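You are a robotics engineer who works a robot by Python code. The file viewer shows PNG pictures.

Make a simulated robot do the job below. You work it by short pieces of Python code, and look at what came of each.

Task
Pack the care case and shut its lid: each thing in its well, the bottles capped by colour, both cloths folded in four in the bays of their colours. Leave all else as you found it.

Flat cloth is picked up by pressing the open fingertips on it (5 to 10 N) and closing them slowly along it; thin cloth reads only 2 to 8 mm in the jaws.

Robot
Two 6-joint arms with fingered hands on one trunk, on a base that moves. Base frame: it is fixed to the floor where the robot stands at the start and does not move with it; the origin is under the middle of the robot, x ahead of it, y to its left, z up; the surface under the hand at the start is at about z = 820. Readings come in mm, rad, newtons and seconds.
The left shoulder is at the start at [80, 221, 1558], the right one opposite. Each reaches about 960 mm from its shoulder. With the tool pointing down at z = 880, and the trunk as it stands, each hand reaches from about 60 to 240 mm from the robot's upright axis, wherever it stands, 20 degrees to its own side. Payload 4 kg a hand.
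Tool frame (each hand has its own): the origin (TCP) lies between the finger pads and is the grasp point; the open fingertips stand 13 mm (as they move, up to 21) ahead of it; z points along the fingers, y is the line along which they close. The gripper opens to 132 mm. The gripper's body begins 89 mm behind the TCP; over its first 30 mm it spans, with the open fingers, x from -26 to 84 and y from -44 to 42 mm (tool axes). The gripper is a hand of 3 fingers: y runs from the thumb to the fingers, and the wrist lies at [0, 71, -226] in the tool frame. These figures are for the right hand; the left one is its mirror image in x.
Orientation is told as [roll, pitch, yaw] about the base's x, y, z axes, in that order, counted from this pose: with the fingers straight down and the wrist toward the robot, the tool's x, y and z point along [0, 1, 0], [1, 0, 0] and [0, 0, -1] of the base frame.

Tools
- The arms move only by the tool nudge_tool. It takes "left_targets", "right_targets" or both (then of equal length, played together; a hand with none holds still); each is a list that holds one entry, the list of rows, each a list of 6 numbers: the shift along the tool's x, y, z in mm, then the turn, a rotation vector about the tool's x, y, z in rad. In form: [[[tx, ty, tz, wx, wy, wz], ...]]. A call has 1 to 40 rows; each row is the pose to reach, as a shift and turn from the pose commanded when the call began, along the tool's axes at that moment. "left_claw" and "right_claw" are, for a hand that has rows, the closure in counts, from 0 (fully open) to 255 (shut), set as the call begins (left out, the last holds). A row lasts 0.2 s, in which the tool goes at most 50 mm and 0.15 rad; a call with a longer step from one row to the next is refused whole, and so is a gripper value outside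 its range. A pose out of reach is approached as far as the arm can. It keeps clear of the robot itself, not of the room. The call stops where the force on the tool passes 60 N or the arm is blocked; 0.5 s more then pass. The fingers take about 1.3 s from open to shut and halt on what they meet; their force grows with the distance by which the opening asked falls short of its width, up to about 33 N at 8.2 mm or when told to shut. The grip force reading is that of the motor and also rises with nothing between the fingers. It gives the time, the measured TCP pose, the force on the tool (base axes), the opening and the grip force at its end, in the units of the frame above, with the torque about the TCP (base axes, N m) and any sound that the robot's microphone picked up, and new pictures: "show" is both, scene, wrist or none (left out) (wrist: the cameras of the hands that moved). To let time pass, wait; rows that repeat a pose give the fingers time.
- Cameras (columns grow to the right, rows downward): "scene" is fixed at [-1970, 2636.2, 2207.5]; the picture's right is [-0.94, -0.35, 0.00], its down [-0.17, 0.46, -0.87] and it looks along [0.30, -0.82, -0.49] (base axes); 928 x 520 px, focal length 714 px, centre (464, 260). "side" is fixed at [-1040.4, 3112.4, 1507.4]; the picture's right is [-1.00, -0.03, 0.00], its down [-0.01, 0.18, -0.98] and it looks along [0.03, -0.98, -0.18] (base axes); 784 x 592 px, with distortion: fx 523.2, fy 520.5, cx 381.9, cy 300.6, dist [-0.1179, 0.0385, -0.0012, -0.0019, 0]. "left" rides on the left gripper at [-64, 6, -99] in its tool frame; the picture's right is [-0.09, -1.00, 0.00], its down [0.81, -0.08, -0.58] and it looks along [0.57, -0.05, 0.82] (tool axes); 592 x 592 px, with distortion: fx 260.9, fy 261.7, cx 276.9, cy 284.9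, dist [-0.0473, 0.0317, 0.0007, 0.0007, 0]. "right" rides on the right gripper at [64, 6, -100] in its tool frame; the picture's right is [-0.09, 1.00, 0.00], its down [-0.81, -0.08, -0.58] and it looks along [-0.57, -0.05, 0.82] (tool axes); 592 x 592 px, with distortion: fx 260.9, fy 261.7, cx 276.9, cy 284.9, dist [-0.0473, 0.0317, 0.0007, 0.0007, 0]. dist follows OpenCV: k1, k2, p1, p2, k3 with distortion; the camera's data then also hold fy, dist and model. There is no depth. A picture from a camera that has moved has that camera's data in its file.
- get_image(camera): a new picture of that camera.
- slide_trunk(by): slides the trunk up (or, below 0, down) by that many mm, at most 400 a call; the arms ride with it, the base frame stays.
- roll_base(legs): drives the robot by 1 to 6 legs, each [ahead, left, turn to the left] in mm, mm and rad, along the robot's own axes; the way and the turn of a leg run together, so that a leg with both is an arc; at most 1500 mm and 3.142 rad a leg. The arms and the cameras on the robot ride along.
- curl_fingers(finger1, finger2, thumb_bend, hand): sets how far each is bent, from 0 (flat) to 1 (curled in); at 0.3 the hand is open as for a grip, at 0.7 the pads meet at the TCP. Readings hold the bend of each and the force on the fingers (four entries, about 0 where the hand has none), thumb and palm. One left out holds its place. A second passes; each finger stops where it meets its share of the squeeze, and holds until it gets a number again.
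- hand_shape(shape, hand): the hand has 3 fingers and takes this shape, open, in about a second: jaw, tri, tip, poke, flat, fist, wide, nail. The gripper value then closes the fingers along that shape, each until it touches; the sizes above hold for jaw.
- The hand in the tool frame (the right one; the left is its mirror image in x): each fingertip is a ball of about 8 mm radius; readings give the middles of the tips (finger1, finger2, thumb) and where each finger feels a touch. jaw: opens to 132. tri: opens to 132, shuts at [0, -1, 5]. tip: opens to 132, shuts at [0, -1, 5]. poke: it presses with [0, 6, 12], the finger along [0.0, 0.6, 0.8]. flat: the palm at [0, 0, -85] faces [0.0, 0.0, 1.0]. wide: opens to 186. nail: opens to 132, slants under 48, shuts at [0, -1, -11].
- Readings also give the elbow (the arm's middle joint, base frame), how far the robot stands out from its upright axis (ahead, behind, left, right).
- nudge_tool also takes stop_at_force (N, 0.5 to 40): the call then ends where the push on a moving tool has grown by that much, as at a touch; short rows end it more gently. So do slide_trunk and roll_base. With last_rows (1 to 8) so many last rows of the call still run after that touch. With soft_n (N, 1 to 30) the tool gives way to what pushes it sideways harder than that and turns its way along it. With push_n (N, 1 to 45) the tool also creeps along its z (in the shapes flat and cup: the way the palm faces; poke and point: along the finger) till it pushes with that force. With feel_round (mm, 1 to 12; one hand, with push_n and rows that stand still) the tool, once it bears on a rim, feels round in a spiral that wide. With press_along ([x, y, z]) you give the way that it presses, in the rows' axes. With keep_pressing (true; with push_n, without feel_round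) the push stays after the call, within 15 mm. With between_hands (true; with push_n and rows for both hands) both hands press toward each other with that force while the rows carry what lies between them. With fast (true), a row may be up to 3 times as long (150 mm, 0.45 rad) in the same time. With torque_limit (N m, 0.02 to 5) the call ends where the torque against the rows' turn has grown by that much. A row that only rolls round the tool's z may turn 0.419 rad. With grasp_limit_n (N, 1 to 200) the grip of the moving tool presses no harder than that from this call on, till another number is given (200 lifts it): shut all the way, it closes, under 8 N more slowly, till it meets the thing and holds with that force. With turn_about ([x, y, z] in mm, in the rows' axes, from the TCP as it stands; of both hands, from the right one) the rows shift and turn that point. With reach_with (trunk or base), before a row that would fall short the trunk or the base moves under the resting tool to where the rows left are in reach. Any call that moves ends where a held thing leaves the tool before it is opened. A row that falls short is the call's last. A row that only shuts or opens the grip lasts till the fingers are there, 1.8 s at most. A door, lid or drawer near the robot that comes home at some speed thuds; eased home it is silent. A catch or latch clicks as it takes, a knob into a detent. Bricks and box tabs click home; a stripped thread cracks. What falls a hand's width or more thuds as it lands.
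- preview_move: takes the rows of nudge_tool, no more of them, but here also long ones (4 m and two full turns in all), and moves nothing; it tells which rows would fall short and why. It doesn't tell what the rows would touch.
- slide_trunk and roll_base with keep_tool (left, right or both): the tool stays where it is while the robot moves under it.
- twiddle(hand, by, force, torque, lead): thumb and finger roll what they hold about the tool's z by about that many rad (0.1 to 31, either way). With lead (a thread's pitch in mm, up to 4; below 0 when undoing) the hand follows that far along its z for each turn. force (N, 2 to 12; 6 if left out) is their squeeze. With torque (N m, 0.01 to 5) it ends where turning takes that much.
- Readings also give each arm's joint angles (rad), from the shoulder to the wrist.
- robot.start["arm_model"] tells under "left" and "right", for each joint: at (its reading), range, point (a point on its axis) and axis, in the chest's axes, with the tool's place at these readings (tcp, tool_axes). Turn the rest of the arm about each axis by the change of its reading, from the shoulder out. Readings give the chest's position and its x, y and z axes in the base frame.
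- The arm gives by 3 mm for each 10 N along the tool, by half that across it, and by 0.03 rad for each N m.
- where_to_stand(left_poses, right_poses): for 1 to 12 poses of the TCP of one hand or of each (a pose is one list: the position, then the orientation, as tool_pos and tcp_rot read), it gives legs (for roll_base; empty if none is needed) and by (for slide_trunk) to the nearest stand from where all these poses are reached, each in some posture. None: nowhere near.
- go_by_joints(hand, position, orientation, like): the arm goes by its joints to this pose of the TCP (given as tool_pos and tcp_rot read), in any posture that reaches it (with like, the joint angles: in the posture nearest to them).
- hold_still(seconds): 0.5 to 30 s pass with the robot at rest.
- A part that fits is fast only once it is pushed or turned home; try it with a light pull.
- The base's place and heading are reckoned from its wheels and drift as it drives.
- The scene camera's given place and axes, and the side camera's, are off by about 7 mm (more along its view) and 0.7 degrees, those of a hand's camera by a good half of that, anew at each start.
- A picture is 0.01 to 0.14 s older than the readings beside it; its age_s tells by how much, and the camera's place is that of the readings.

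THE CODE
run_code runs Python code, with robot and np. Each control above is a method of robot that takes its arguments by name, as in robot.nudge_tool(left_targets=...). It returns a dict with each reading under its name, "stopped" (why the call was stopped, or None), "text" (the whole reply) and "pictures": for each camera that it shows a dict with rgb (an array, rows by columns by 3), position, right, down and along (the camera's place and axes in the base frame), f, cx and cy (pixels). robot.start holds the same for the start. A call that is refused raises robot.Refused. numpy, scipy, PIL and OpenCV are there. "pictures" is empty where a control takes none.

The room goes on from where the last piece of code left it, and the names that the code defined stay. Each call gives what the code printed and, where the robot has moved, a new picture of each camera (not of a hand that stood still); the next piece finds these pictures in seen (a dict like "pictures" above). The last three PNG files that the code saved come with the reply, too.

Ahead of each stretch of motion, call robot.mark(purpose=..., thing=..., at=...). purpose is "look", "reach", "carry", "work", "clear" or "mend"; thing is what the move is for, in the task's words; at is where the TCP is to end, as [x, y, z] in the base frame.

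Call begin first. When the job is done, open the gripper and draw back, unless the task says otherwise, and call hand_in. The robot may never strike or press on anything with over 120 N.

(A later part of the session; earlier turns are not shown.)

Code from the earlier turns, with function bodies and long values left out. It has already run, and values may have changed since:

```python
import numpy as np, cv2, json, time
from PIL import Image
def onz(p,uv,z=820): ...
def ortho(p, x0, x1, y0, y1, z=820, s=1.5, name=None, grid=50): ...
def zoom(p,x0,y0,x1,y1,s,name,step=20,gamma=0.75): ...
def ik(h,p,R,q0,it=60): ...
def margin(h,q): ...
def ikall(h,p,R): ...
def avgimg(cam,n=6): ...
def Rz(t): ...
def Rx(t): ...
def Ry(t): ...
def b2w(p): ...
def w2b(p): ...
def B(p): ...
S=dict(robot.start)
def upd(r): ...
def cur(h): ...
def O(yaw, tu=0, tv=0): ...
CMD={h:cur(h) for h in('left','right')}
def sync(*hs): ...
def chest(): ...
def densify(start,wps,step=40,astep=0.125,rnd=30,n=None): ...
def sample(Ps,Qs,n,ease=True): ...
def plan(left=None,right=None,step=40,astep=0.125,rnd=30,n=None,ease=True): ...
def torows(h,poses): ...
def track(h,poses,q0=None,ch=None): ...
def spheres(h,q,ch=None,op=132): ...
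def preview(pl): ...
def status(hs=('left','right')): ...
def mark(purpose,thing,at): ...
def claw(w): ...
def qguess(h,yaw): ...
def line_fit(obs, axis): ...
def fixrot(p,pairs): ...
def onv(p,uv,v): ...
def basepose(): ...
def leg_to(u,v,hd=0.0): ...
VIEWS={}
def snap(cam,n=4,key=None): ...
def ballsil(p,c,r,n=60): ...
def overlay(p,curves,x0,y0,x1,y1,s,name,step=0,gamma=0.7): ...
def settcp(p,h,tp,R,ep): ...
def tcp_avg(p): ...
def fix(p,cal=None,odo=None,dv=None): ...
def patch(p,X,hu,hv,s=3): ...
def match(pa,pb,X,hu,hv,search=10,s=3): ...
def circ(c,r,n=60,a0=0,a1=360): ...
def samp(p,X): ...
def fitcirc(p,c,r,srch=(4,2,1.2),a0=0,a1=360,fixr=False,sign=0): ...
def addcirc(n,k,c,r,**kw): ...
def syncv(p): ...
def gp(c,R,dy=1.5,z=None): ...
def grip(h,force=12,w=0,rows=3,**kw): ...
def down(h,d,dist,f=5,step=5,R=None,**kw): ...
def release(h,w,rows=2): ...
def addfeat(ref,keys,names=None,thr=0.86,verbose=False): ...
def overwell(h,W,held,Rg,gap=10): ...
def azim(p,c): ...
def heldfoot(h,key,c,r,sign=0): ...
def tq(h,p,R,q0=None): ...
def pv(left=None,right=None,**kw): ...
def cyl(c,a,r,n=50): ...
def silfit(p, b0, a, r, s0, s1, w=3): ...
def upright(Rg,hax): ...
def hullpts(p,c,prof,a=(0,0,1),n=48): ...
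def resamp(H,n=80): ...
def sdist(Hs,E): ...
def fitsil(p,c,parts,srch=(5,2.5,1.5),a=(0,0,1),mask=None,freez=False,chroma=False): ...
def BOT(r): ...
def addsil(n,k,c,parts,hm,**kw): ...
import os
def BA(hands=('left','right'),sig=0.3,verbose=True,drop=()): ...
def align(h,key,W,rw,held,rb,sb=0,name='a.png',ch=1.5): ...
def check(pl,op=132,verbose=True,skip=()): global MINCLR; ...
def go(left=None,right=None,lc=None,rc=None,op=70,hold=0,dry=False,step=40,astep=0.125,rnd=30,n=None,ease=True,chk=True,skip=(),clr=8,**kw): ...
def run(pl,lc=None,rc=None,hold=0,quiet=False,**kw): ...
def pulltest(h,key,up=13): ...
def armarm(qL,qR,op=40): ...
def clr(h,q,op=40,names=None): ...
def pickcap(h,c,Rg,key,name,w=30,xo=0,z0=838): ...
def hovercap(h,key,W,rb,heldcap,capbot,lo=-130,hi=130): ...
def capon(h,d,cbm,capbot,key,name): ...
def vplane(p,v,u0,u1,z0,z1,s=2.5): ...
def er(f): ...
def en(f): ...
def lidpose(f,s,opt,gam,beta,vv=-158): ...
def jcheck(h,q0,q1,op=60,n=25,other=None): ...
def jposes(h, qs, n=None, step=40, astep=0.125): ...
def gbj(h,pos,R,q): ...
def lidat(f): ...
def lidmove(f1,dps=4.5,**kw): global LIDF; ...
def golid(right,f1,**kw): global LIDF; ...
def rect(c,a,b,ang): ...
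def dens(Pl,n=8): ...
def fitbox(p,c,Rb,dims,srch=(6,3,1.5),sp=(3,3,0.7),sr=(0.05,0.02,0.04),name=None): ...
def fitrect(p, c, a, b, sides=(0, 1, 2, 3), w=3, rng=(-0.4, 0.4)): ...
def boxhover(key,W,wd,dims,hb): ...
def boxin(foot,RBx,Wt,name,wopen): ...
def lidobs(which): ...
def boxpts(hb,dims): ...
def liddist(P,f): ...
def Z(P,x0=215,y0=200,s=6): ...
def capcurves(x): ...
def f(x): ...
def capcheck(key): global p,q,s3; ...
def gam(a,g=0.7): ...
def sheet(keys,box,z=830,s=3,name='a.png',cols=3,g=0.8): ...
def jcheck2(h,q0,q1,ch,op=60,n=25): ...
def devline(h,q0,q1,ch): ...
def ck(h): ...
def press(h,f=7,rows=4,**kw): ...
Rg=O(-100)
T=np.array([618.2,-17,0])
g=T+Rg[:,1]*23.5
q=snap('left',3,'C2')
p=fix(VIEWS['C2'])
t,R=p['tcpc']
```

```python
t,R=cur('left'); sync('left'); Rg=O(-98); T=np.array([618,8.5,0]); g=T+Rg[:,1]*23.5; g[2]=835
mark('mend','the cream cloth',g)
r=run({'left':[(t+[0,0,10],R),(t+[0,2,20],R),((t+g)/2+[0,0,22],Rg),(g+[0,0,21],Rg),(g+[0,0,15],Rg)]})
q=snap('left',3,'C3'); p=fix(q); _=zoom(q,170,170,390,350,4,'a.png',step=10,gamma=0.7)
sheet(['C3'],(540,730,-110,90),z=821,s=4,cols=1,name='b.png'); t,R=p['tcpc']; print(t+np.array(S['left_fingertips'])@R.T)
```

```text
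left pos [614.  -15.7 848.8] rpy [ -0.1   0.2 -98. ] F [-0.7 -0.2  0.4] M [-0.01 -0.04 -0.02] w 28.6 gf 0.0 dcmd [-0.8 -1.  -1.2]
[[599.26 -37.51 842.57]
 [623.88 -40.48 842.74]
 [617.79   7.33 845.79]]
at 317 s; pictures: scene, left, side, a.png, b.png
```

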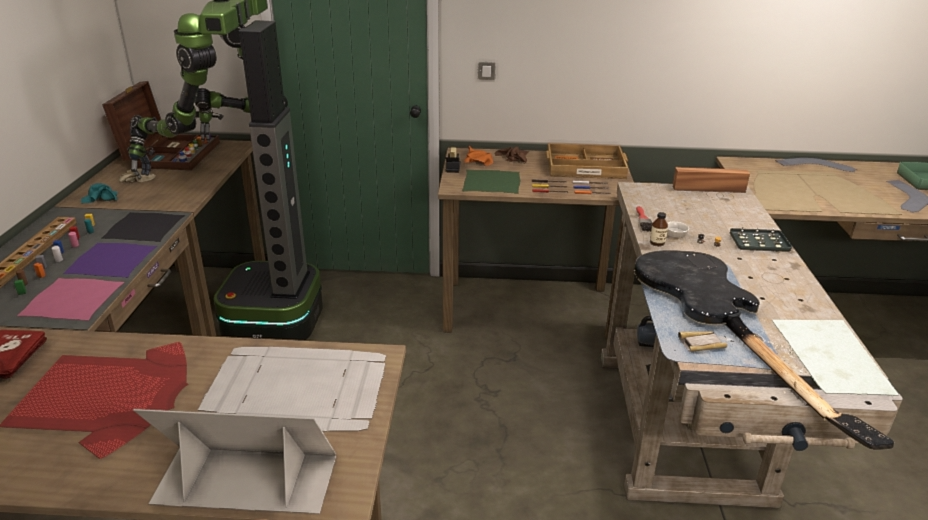

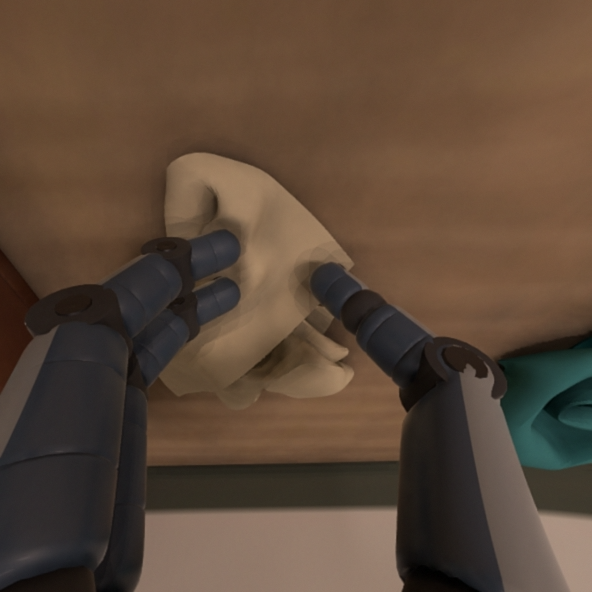

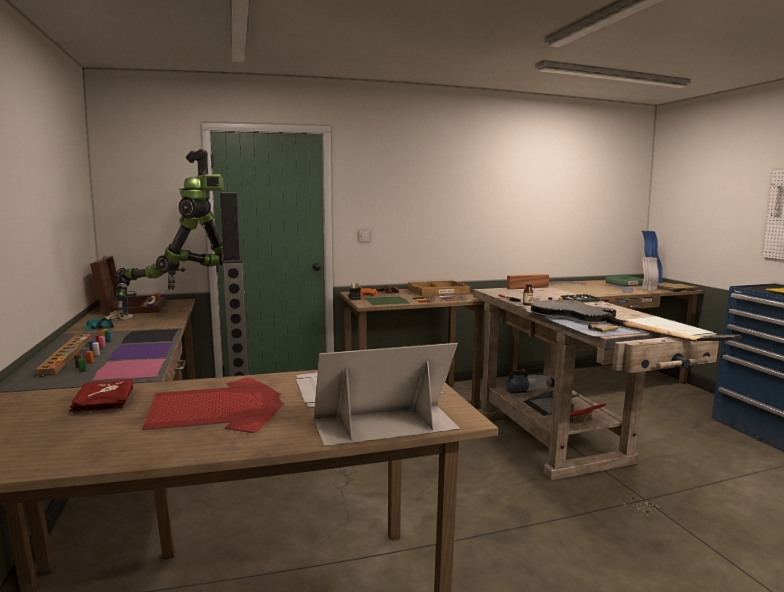

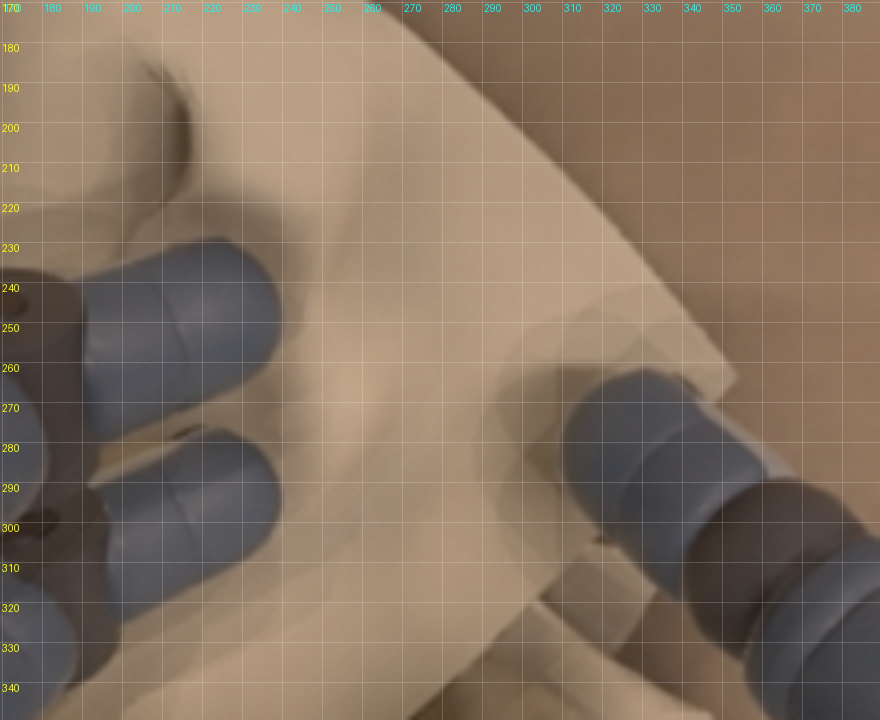

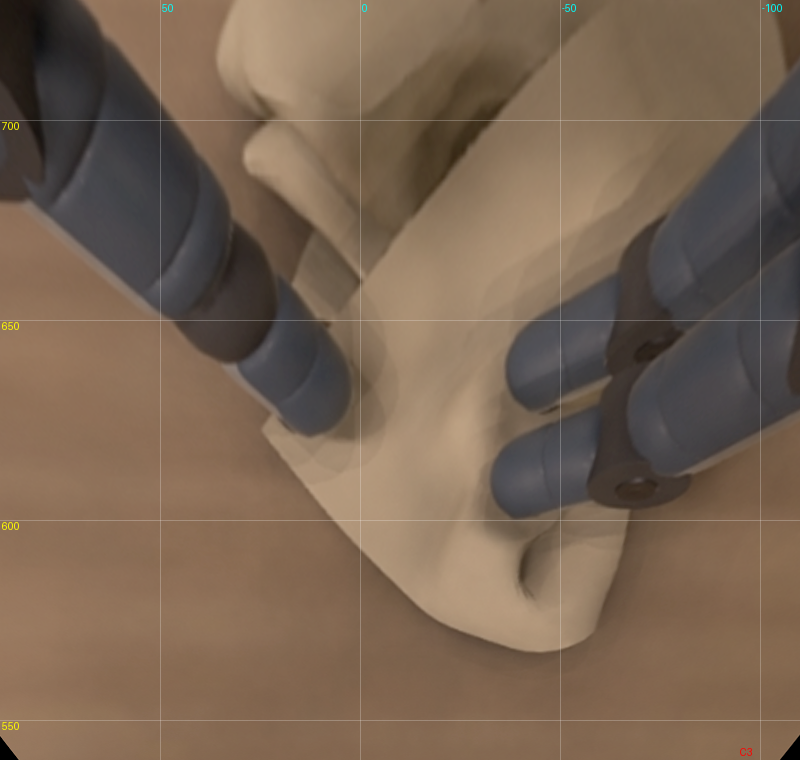

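```python
t,R=CMD['left']; Rg=O(-98); T=np.array([620.5,21.5,0]); g=T+Rg[:,1]*23; g[2]=835
mark('mend','the cream cloth',g)
r=run({'left':[(t+[0,0,14],R),(t+[0,0,26],R),(g+[0,0,42],Rg),(g+[0,0,34],Rg)]})
q=snap('left',3,'C4'); p=fix(q); _=zoom(q,170,170,390,350,4,'a.png',step=10,gamma=0.7)
sheet(['C4'],(540,730,-110,90),z=821,s=4,cols=1,name='b.png'); t,R=p['tcpc']; print(t+np.array(S['left_fingertips'])@R.T)
```

```text
left pos [616.8  -1.3 866.4] rpy [ -0.1   0.2 -98. ] F [-0.1 -0.5  0.4] M [-0.02  0.02  0.03] w 28.6 gf 0.1 dcmd [-0.5 -0.  -2.6]
[[601.03 -23.55 860.03]
 [625.66 -26.51 860.21]
 [619.56  21.3  863.25]]
at 319 s; pictures: scene, left, side, a.png, b.png
```

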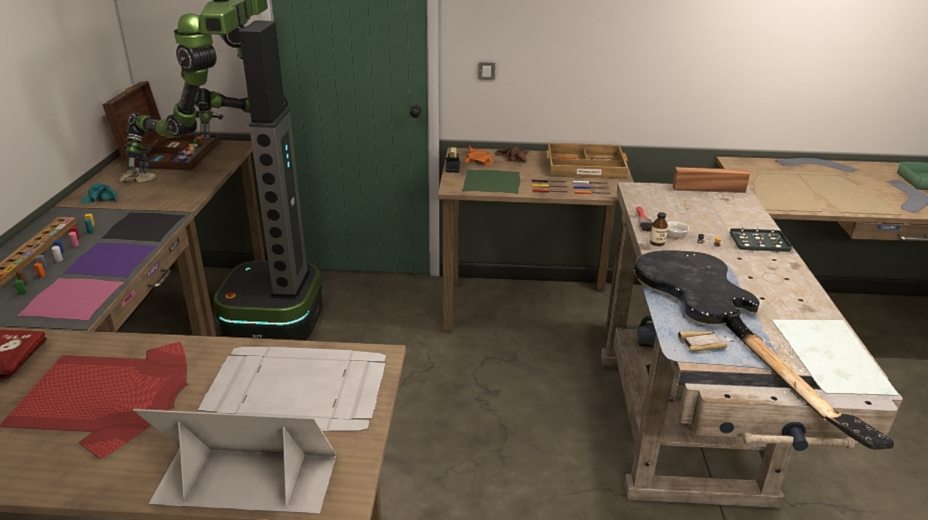

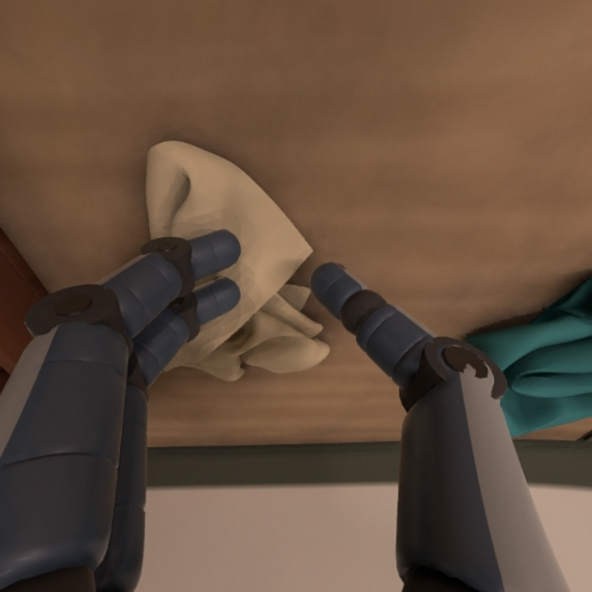

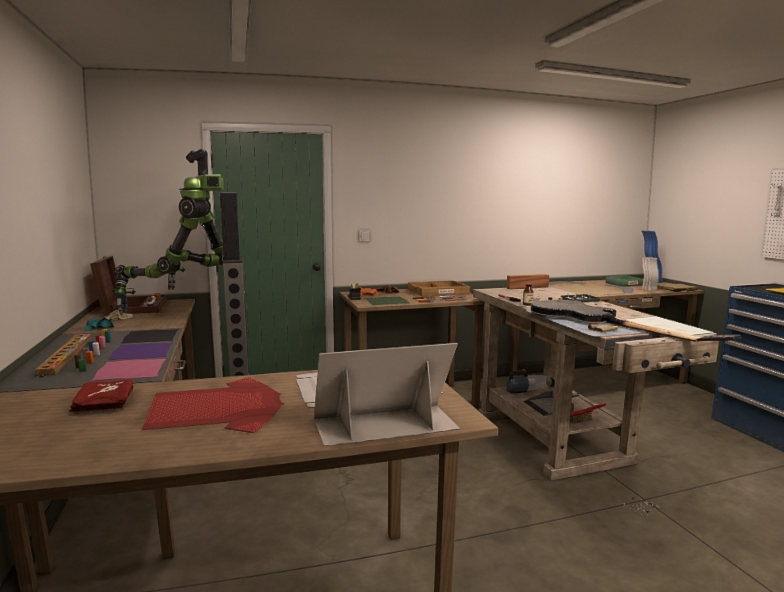

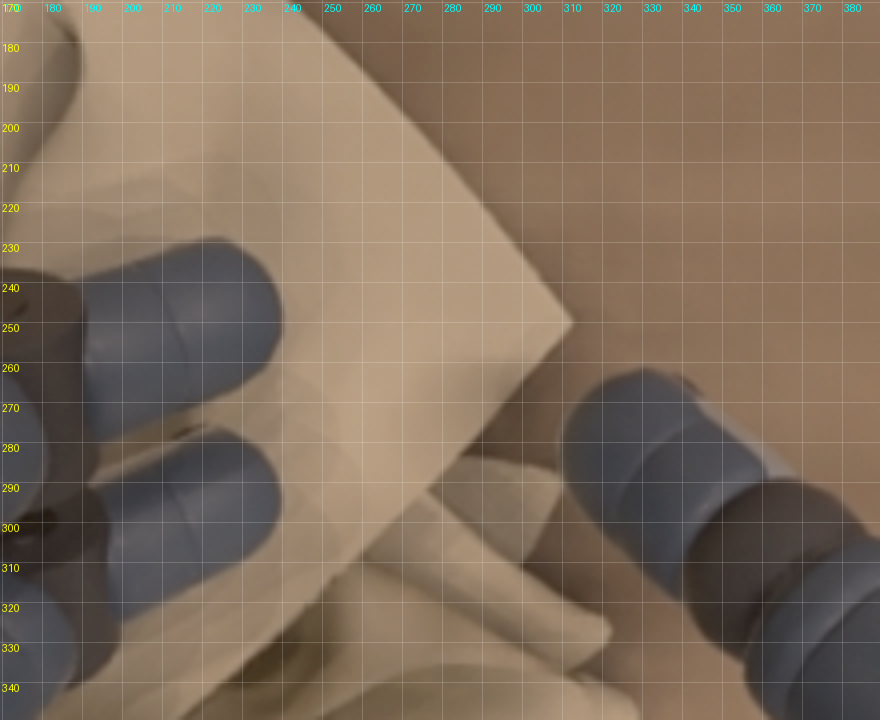

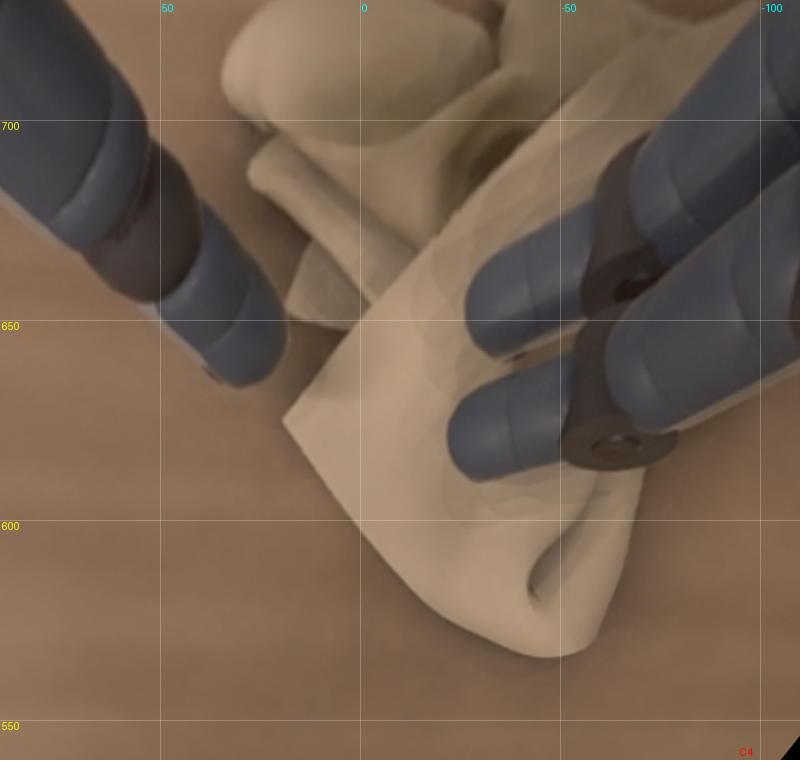

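```python
syncv(q); mark('reach','the cream cloth',CMD['left'][0]+[2,-2,-32])
r=down('left',[2,-2,0],36,f=4,step=5)
press('left',7,3)
snap('left',3,'C5a')
t,R=CMD['left']
r=run({'left':[(t,R)]*4},lc=255,grasp_limit_n=7,push_n=7); print(S['left_fingertips'],S['left_finger forces']); sync('left')
snap('left',3,'C5b')
ims=[np.array(zoom(VIEWS[k],170,170,390,350,3.5,'t.png',step=0,gamma=0.7)) for k in('C5a','C5b')]; Image.fromarray(np.hstack(ims)).save('a.png'); os.remove('t.png')
```

```text
STOPPED: stopped in row 8 (left hand): the force on the tool changed by as much as was asked
left pos [620.6  -3.7 835.7] rpy [ -0.1   0.1 -98. ] F [-0.2  0.9  1.9] M [-0.02 -0.06  0.  ] w 29.1 gf 0.0 dcmd [0. 0. 0.]
left pos [620.1  -4.  835.3] rpy [  0.2  -0.1 -98.1] F [-0.6 -0.2  6.5] M [-0.13 -0.02  0.01] w 29.0 gf 0.0 dcmd [-0.5 -0.4 -0.4]
left pos [621.1  -5.4 836.1] rpy [  0.3   0.1 -98.1] F [-1.3 -0.2  9.9] M [-0.02 -0.11 -0.02] w 0.0 gf 0.0 dcmd [ 1.  -1.4  0.8]
[[-12.0, 3.9, 5.6], [12.0, 7.0, 5.3], [-0.3, -7.5, 4.7]] [0.1, 0.1, 0.0, 0.1, 0.1, 0.0]
at 323 s; pictures: scene, left, side, a.png
```

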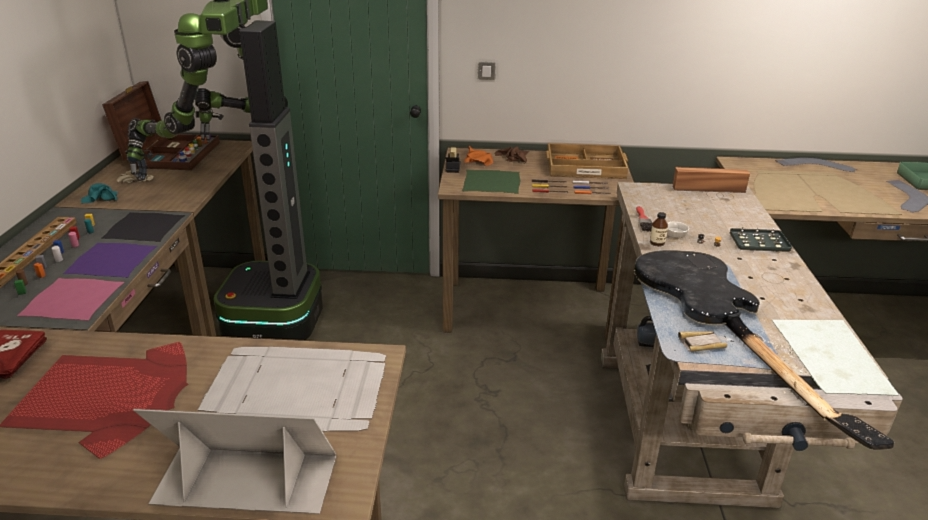

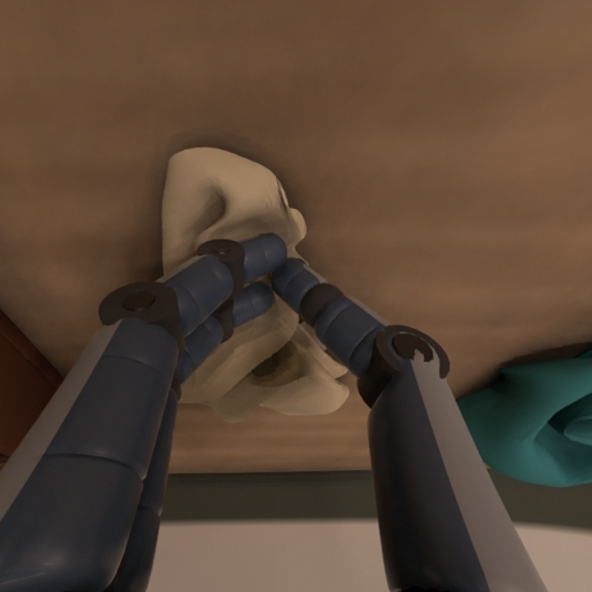

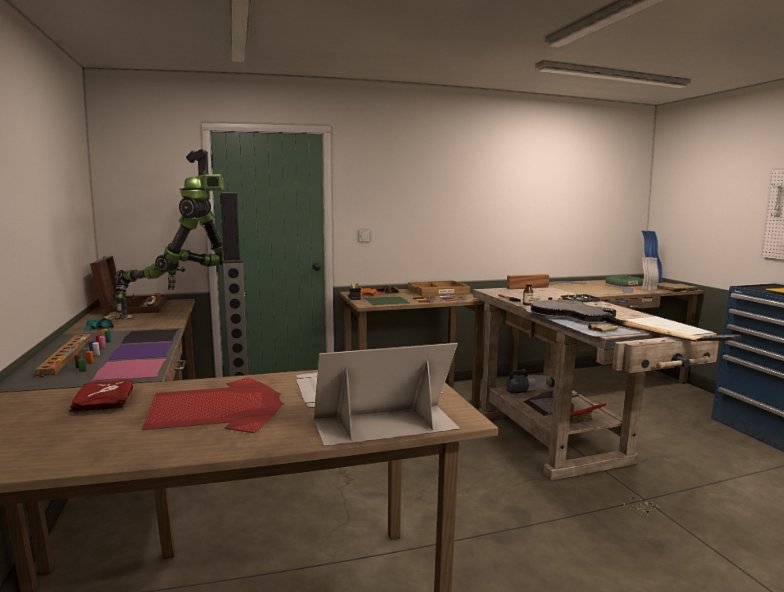

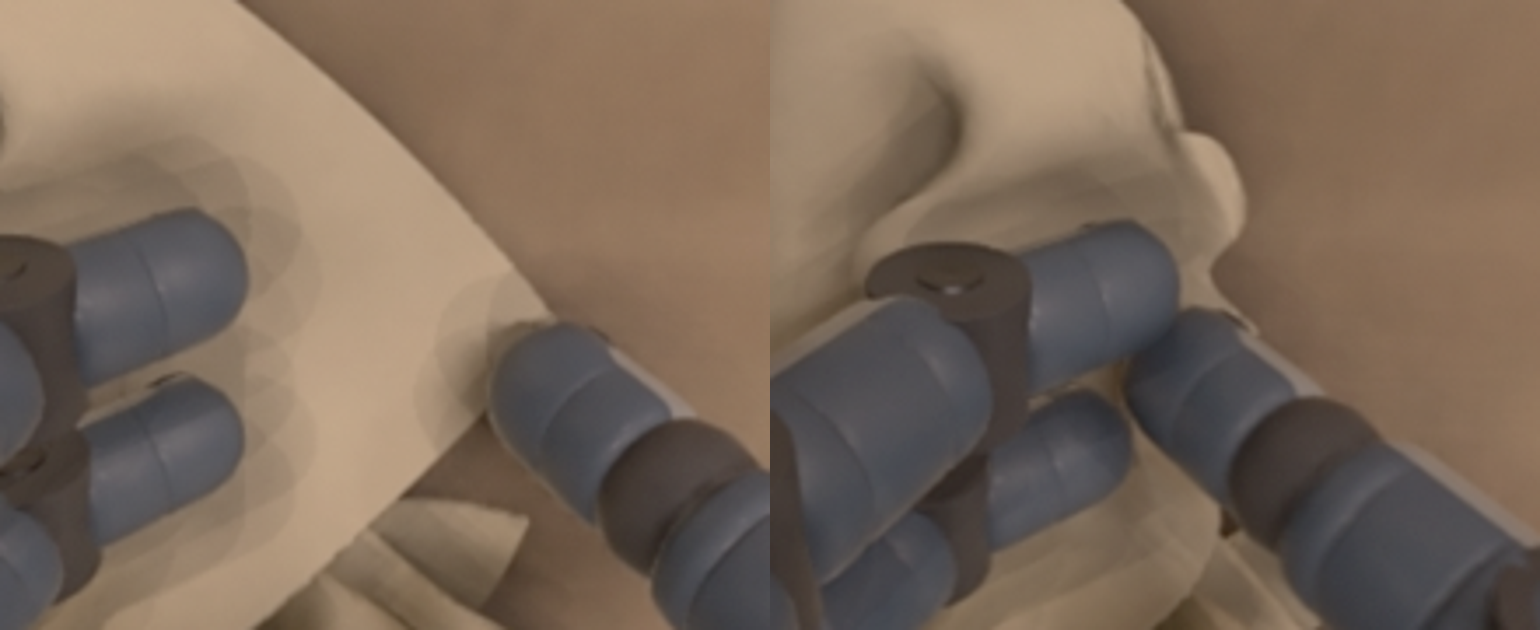

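```python
t,R=CMD['left']; mark('carry','the cream cloth',t+[-15,15,40])
r=run({'left':[(t+d,R) for d in([0,0,4],[0,0,12],[-3,3,24],[-9,9,34],[-15,15,40])]},grasp_limit_n=20)
print(S['left_fingertips'],S['left_finger forces'])
q=snap('left',3,'C6'); _=zoom(q,170,170,390,350,4,'a.png',step=0,gamma=0.7)
```

```text
left pos [604.5  11.8 873.5] rpy [ -0.1   0.3 -98. ] F [ 0.3  0.3 -0.6] M [-0.01 -0.03  0.03] w 0.0 gf 19.5 dcmd [-1.7  2.2 -2.6]
[[-12.5, 2.4, 5.3], [12.0, 4.2, 4.2], [0.2, -2.0, 3.1]] [0.0, 0.1, 0.0, 0.0, 0.0, 0.1]
at 325 s; pictures: scene, left, side, a.png
```

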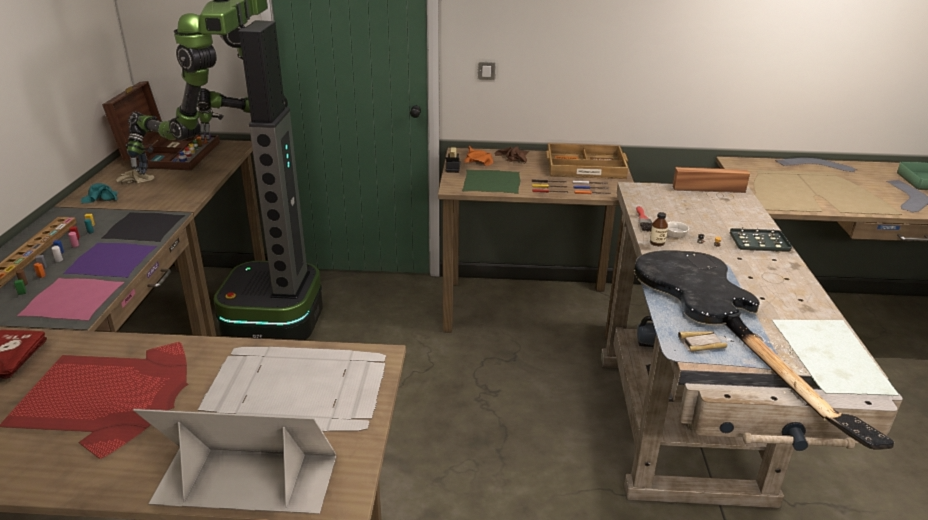

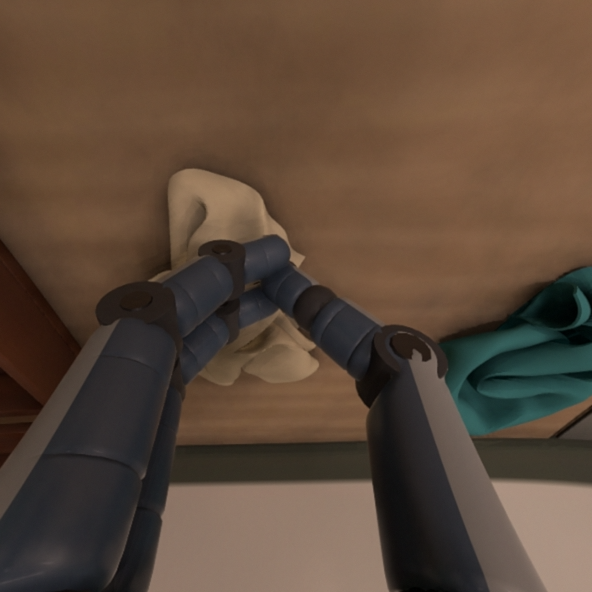

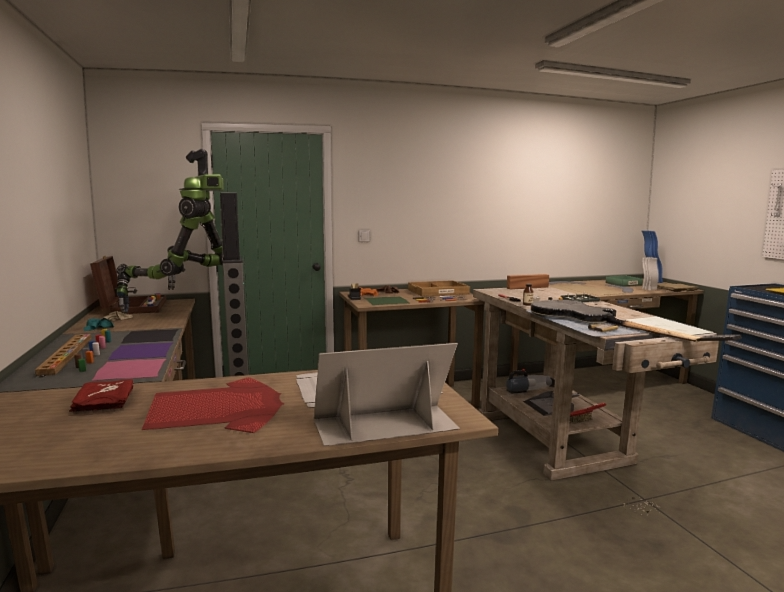

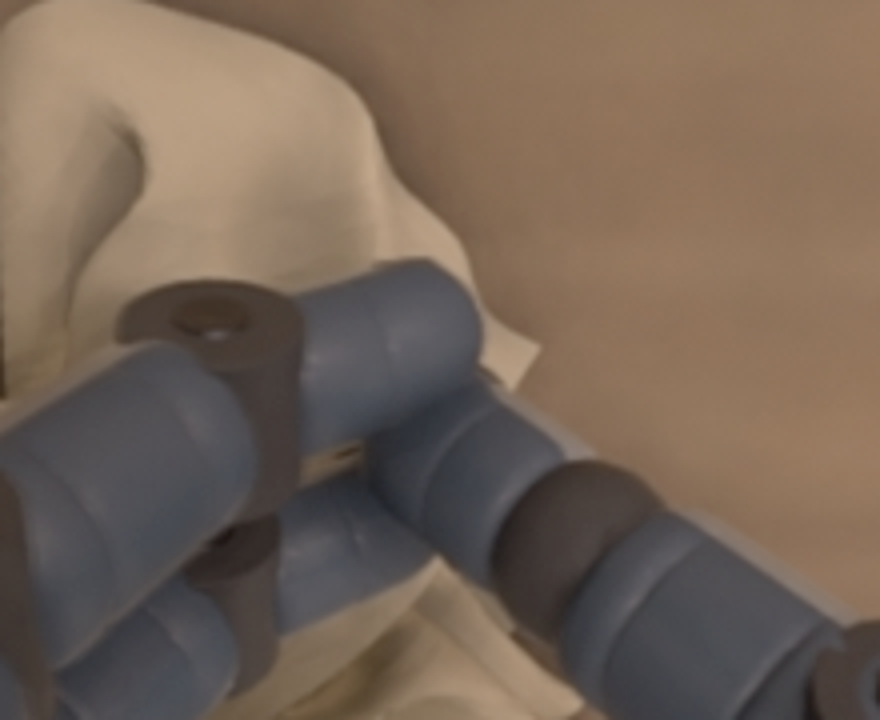

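```python
sc=snap('scene',4); sd=snap('side',6); qr=snap('right',4,'C6r')
A=np.array(zoom(sd,95,280,155,335,12,'t.png',step=0,gamma=0.55)); Bq=np.array(zoom(sc,105,145,165,200,12,'t.png',step=0,gamma=0.6))
Image.fromarray(np.hstack([A,Bq])).save('a.png'); os.remove('t.png')
_=zoom(qr,280,280,460,440,5,'b.png',step=0,gamma=0.6)
```

```text
at 331 s; pictures: a.png, b.png
```

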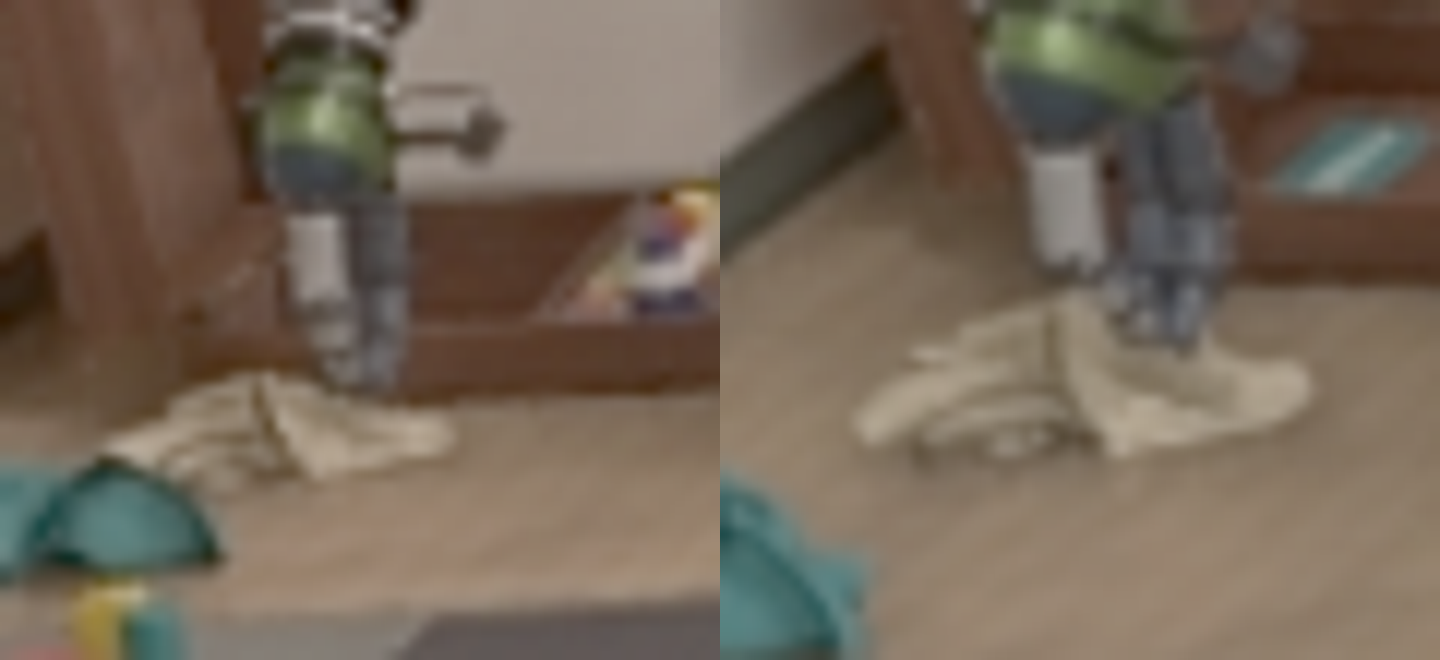

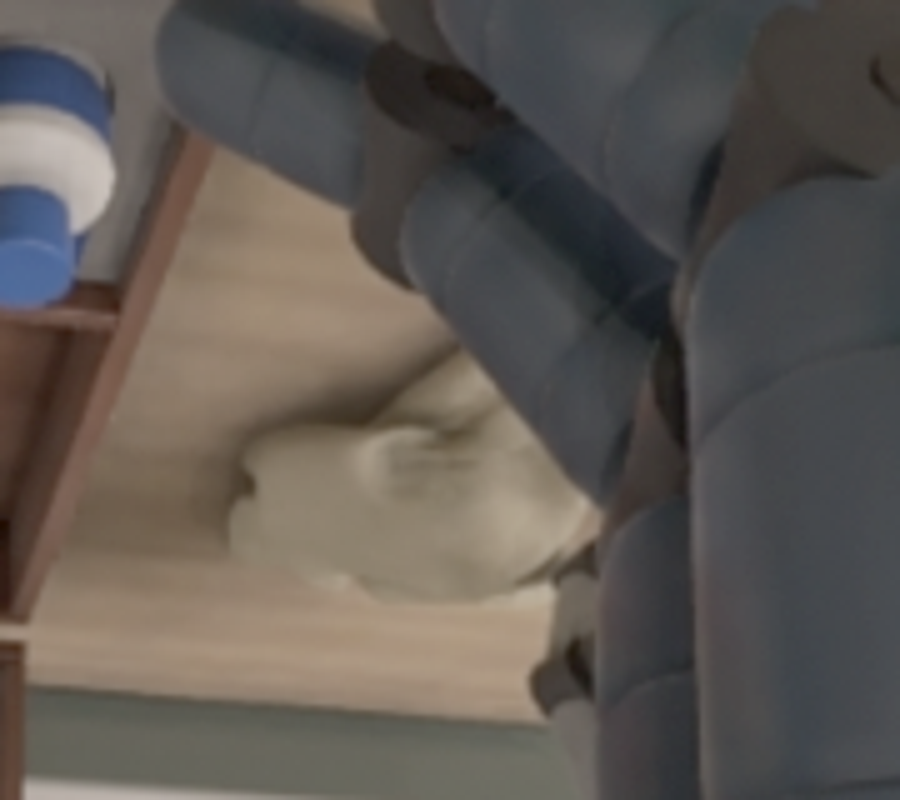

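```python
q=snap('left',2,'C6b')
sheet(['C4','C5b','C6','C6b'],(540,760,-130,70),z=825,s=3.2,cols=2)
```

```text
at 333 s; pictures: a.png
```

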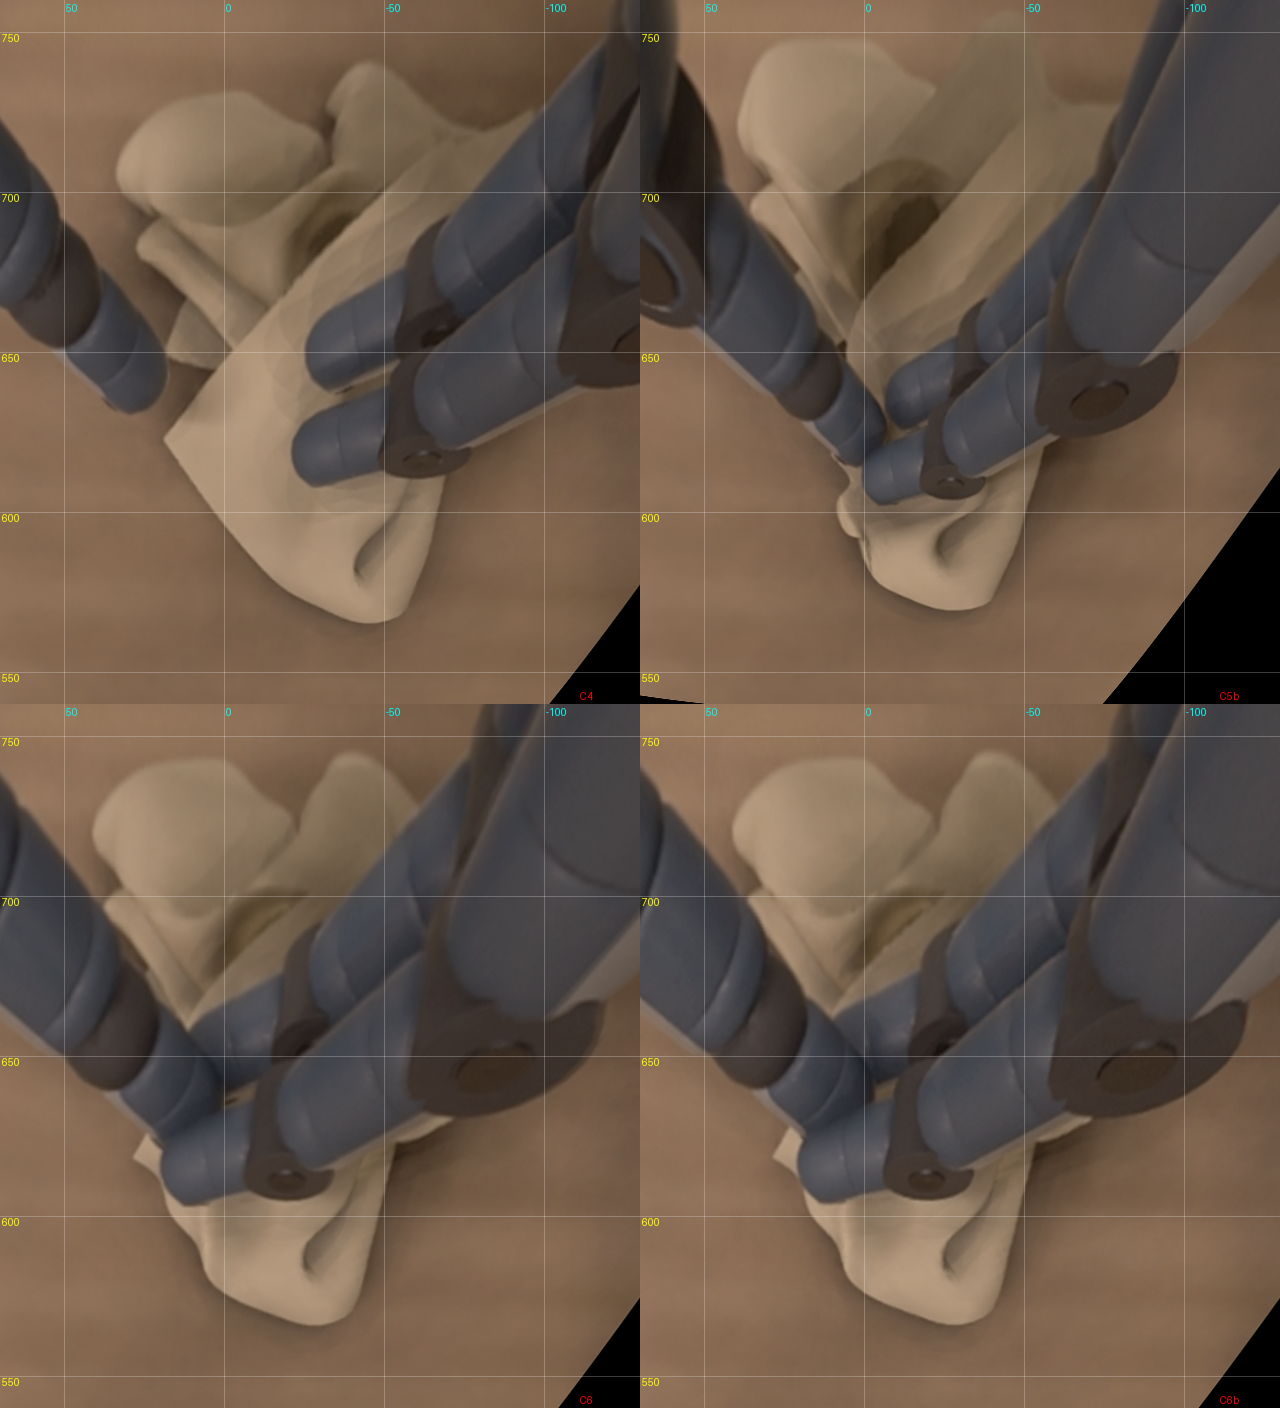

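```python
t,R=CMD['left']; mark('mend','the cream cloth',t+[0,-6,12])
r=run({'left':[(t+[0,-3,7],R),(t+[0,-6,12],R),(t+[0,-6,12],R)]},lc=claw(58))
q=snap('left',2,'C7'); _=zoom(q,130,140,400,400,4,'a.png',step=0,gamma=0.8)
sheet(['C7'],(540,760,-130,70),z=825,s=4,cols=1,name='b.png')
```

```text
left pos [604.2   5.1 885.9] rpy [ -0.1   0.2 -98.1] F [ 0.4 -0.   0.9] M [-0.01  0.04  0.01] w 56.7 gf 0.0 dcmd [-2.   1.5 -2.2]
at 334 s; pictures: scene, left, side, a.png, b.png
```

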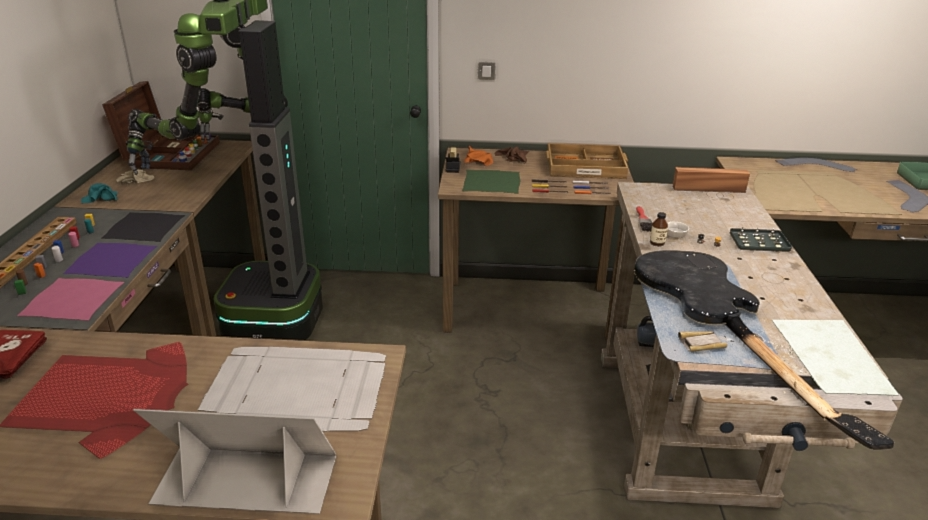

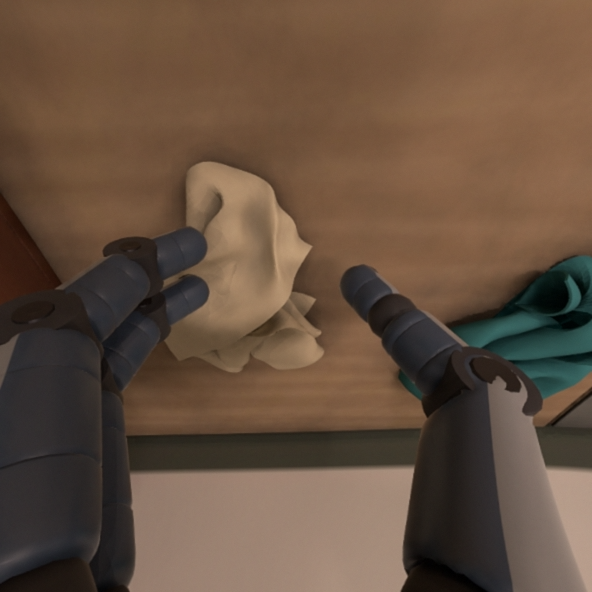

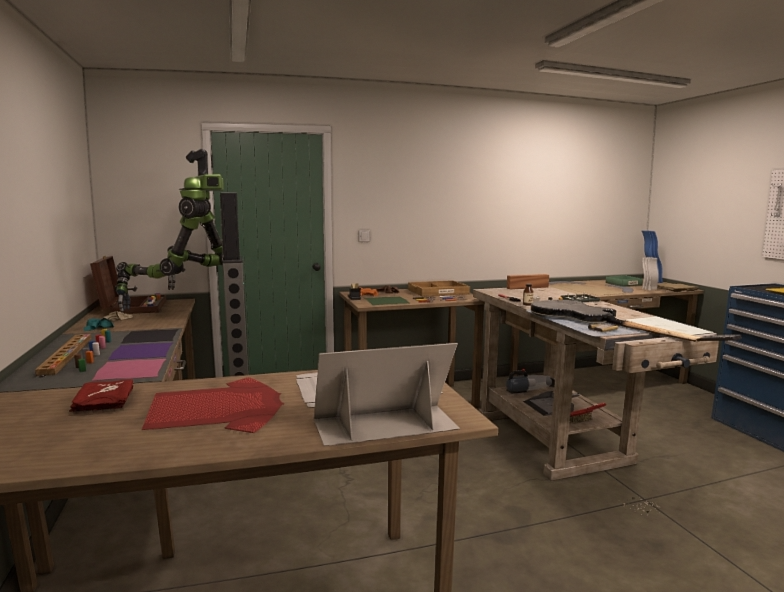

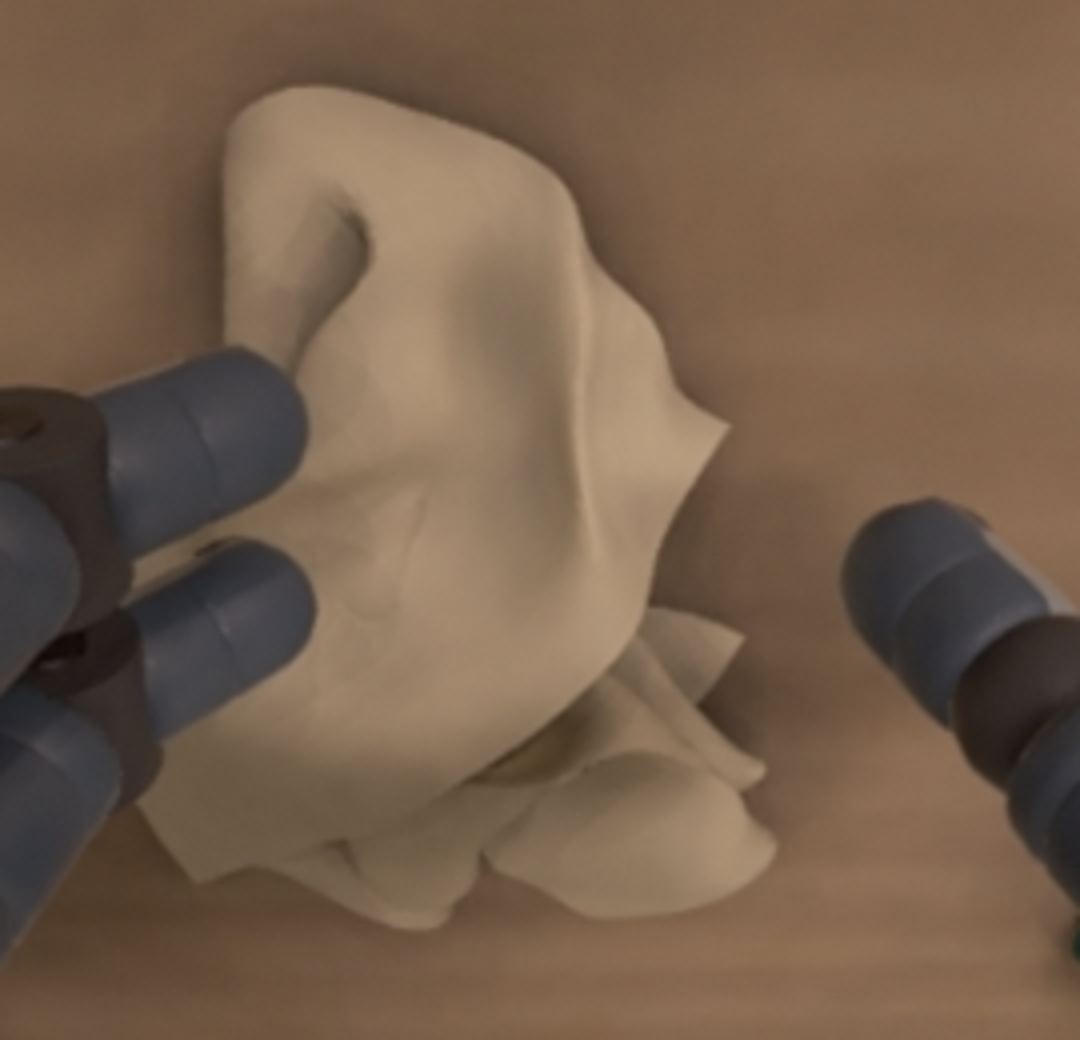

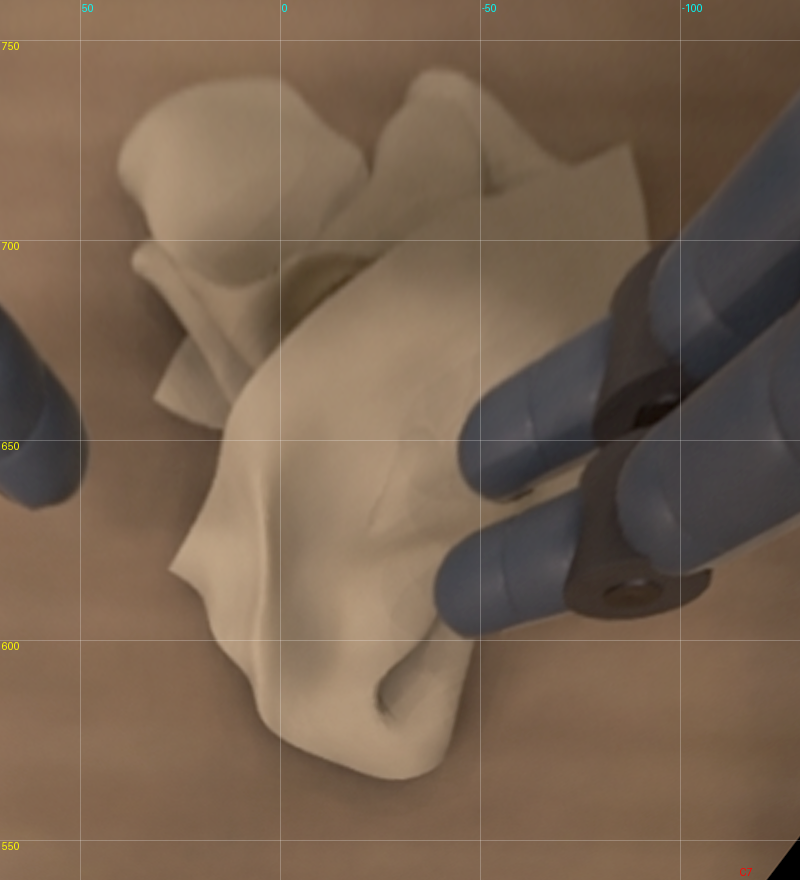

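```python
syncv(q); t,R=CMD['left']; Rg=O(-96); g=np.array([616,-3,835.])
mark('reach','the cream cloth',g)
r=run({'left':[(g+[-4,3,42],Rg),(g+[0,0,30],Rg)]},lc=claw(52),quiet=True)
r=down('left',[0,0,0],36,f=4,step=5)
press('left',7,3)
snap('left',1,'C8a')
t,R=CMD['left']
r=run({'left':[(t,R)]*5},lc=255,grasp_limit_n=7,push_n=7); print(S['left_fingertips'],S['left_bend']); sync('left')
snap('left',1,'C8b')
def pair(keys,box=(170,170,390,350),s=3.5,name='a.png',g=0.7):
    ims=[np.array(zoom(VIEWS[k],*box,s,'t.png',step=0,gamma=g)) for k in keys]; Image.fromarray(np.hstack(ims)).save(name); os.remove('t.png')
pair(('C8a','C8b'))
```

```text
STOPPED: stopped in row 8 (left hand): the force on the tool changed by as much as was asked
left pos [618.7  -2.9 837.1] rpy [ -0.1   0.  -96. ] F [ 0.6 -1.   3.1] M [-0.12 -0.02  0.03] w 50.9 gf 0.0 dcmd [0. 0. 0.]
left pos [618.6  -3.1 836.7] rpy [  0.1  -0.1 -96. ] F [ 0.1 -0.1  6.4] M [-0.18 -0.01 -0.04] w 50.7 gf 0.0 dcmd [-0.1 -0.2 -0.4]
left pos [618.2  -3.7 837.9] rpy [  0.3  -0.3 -96. ] F [-0.2 -0.6 11.9] M [-0.08 -0.04  0.  ] w 1.7 gf 0.1 dcmd [-0.4 -0.6  1.2]
[[-12.4, 12.2, 6.2], [12.2, 15.4, 5.2], [0.2, -8.9, 5.5]] [0.67, 0.66, 0.7]
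at 340 s; pictures: scene, left, side, a.png
```

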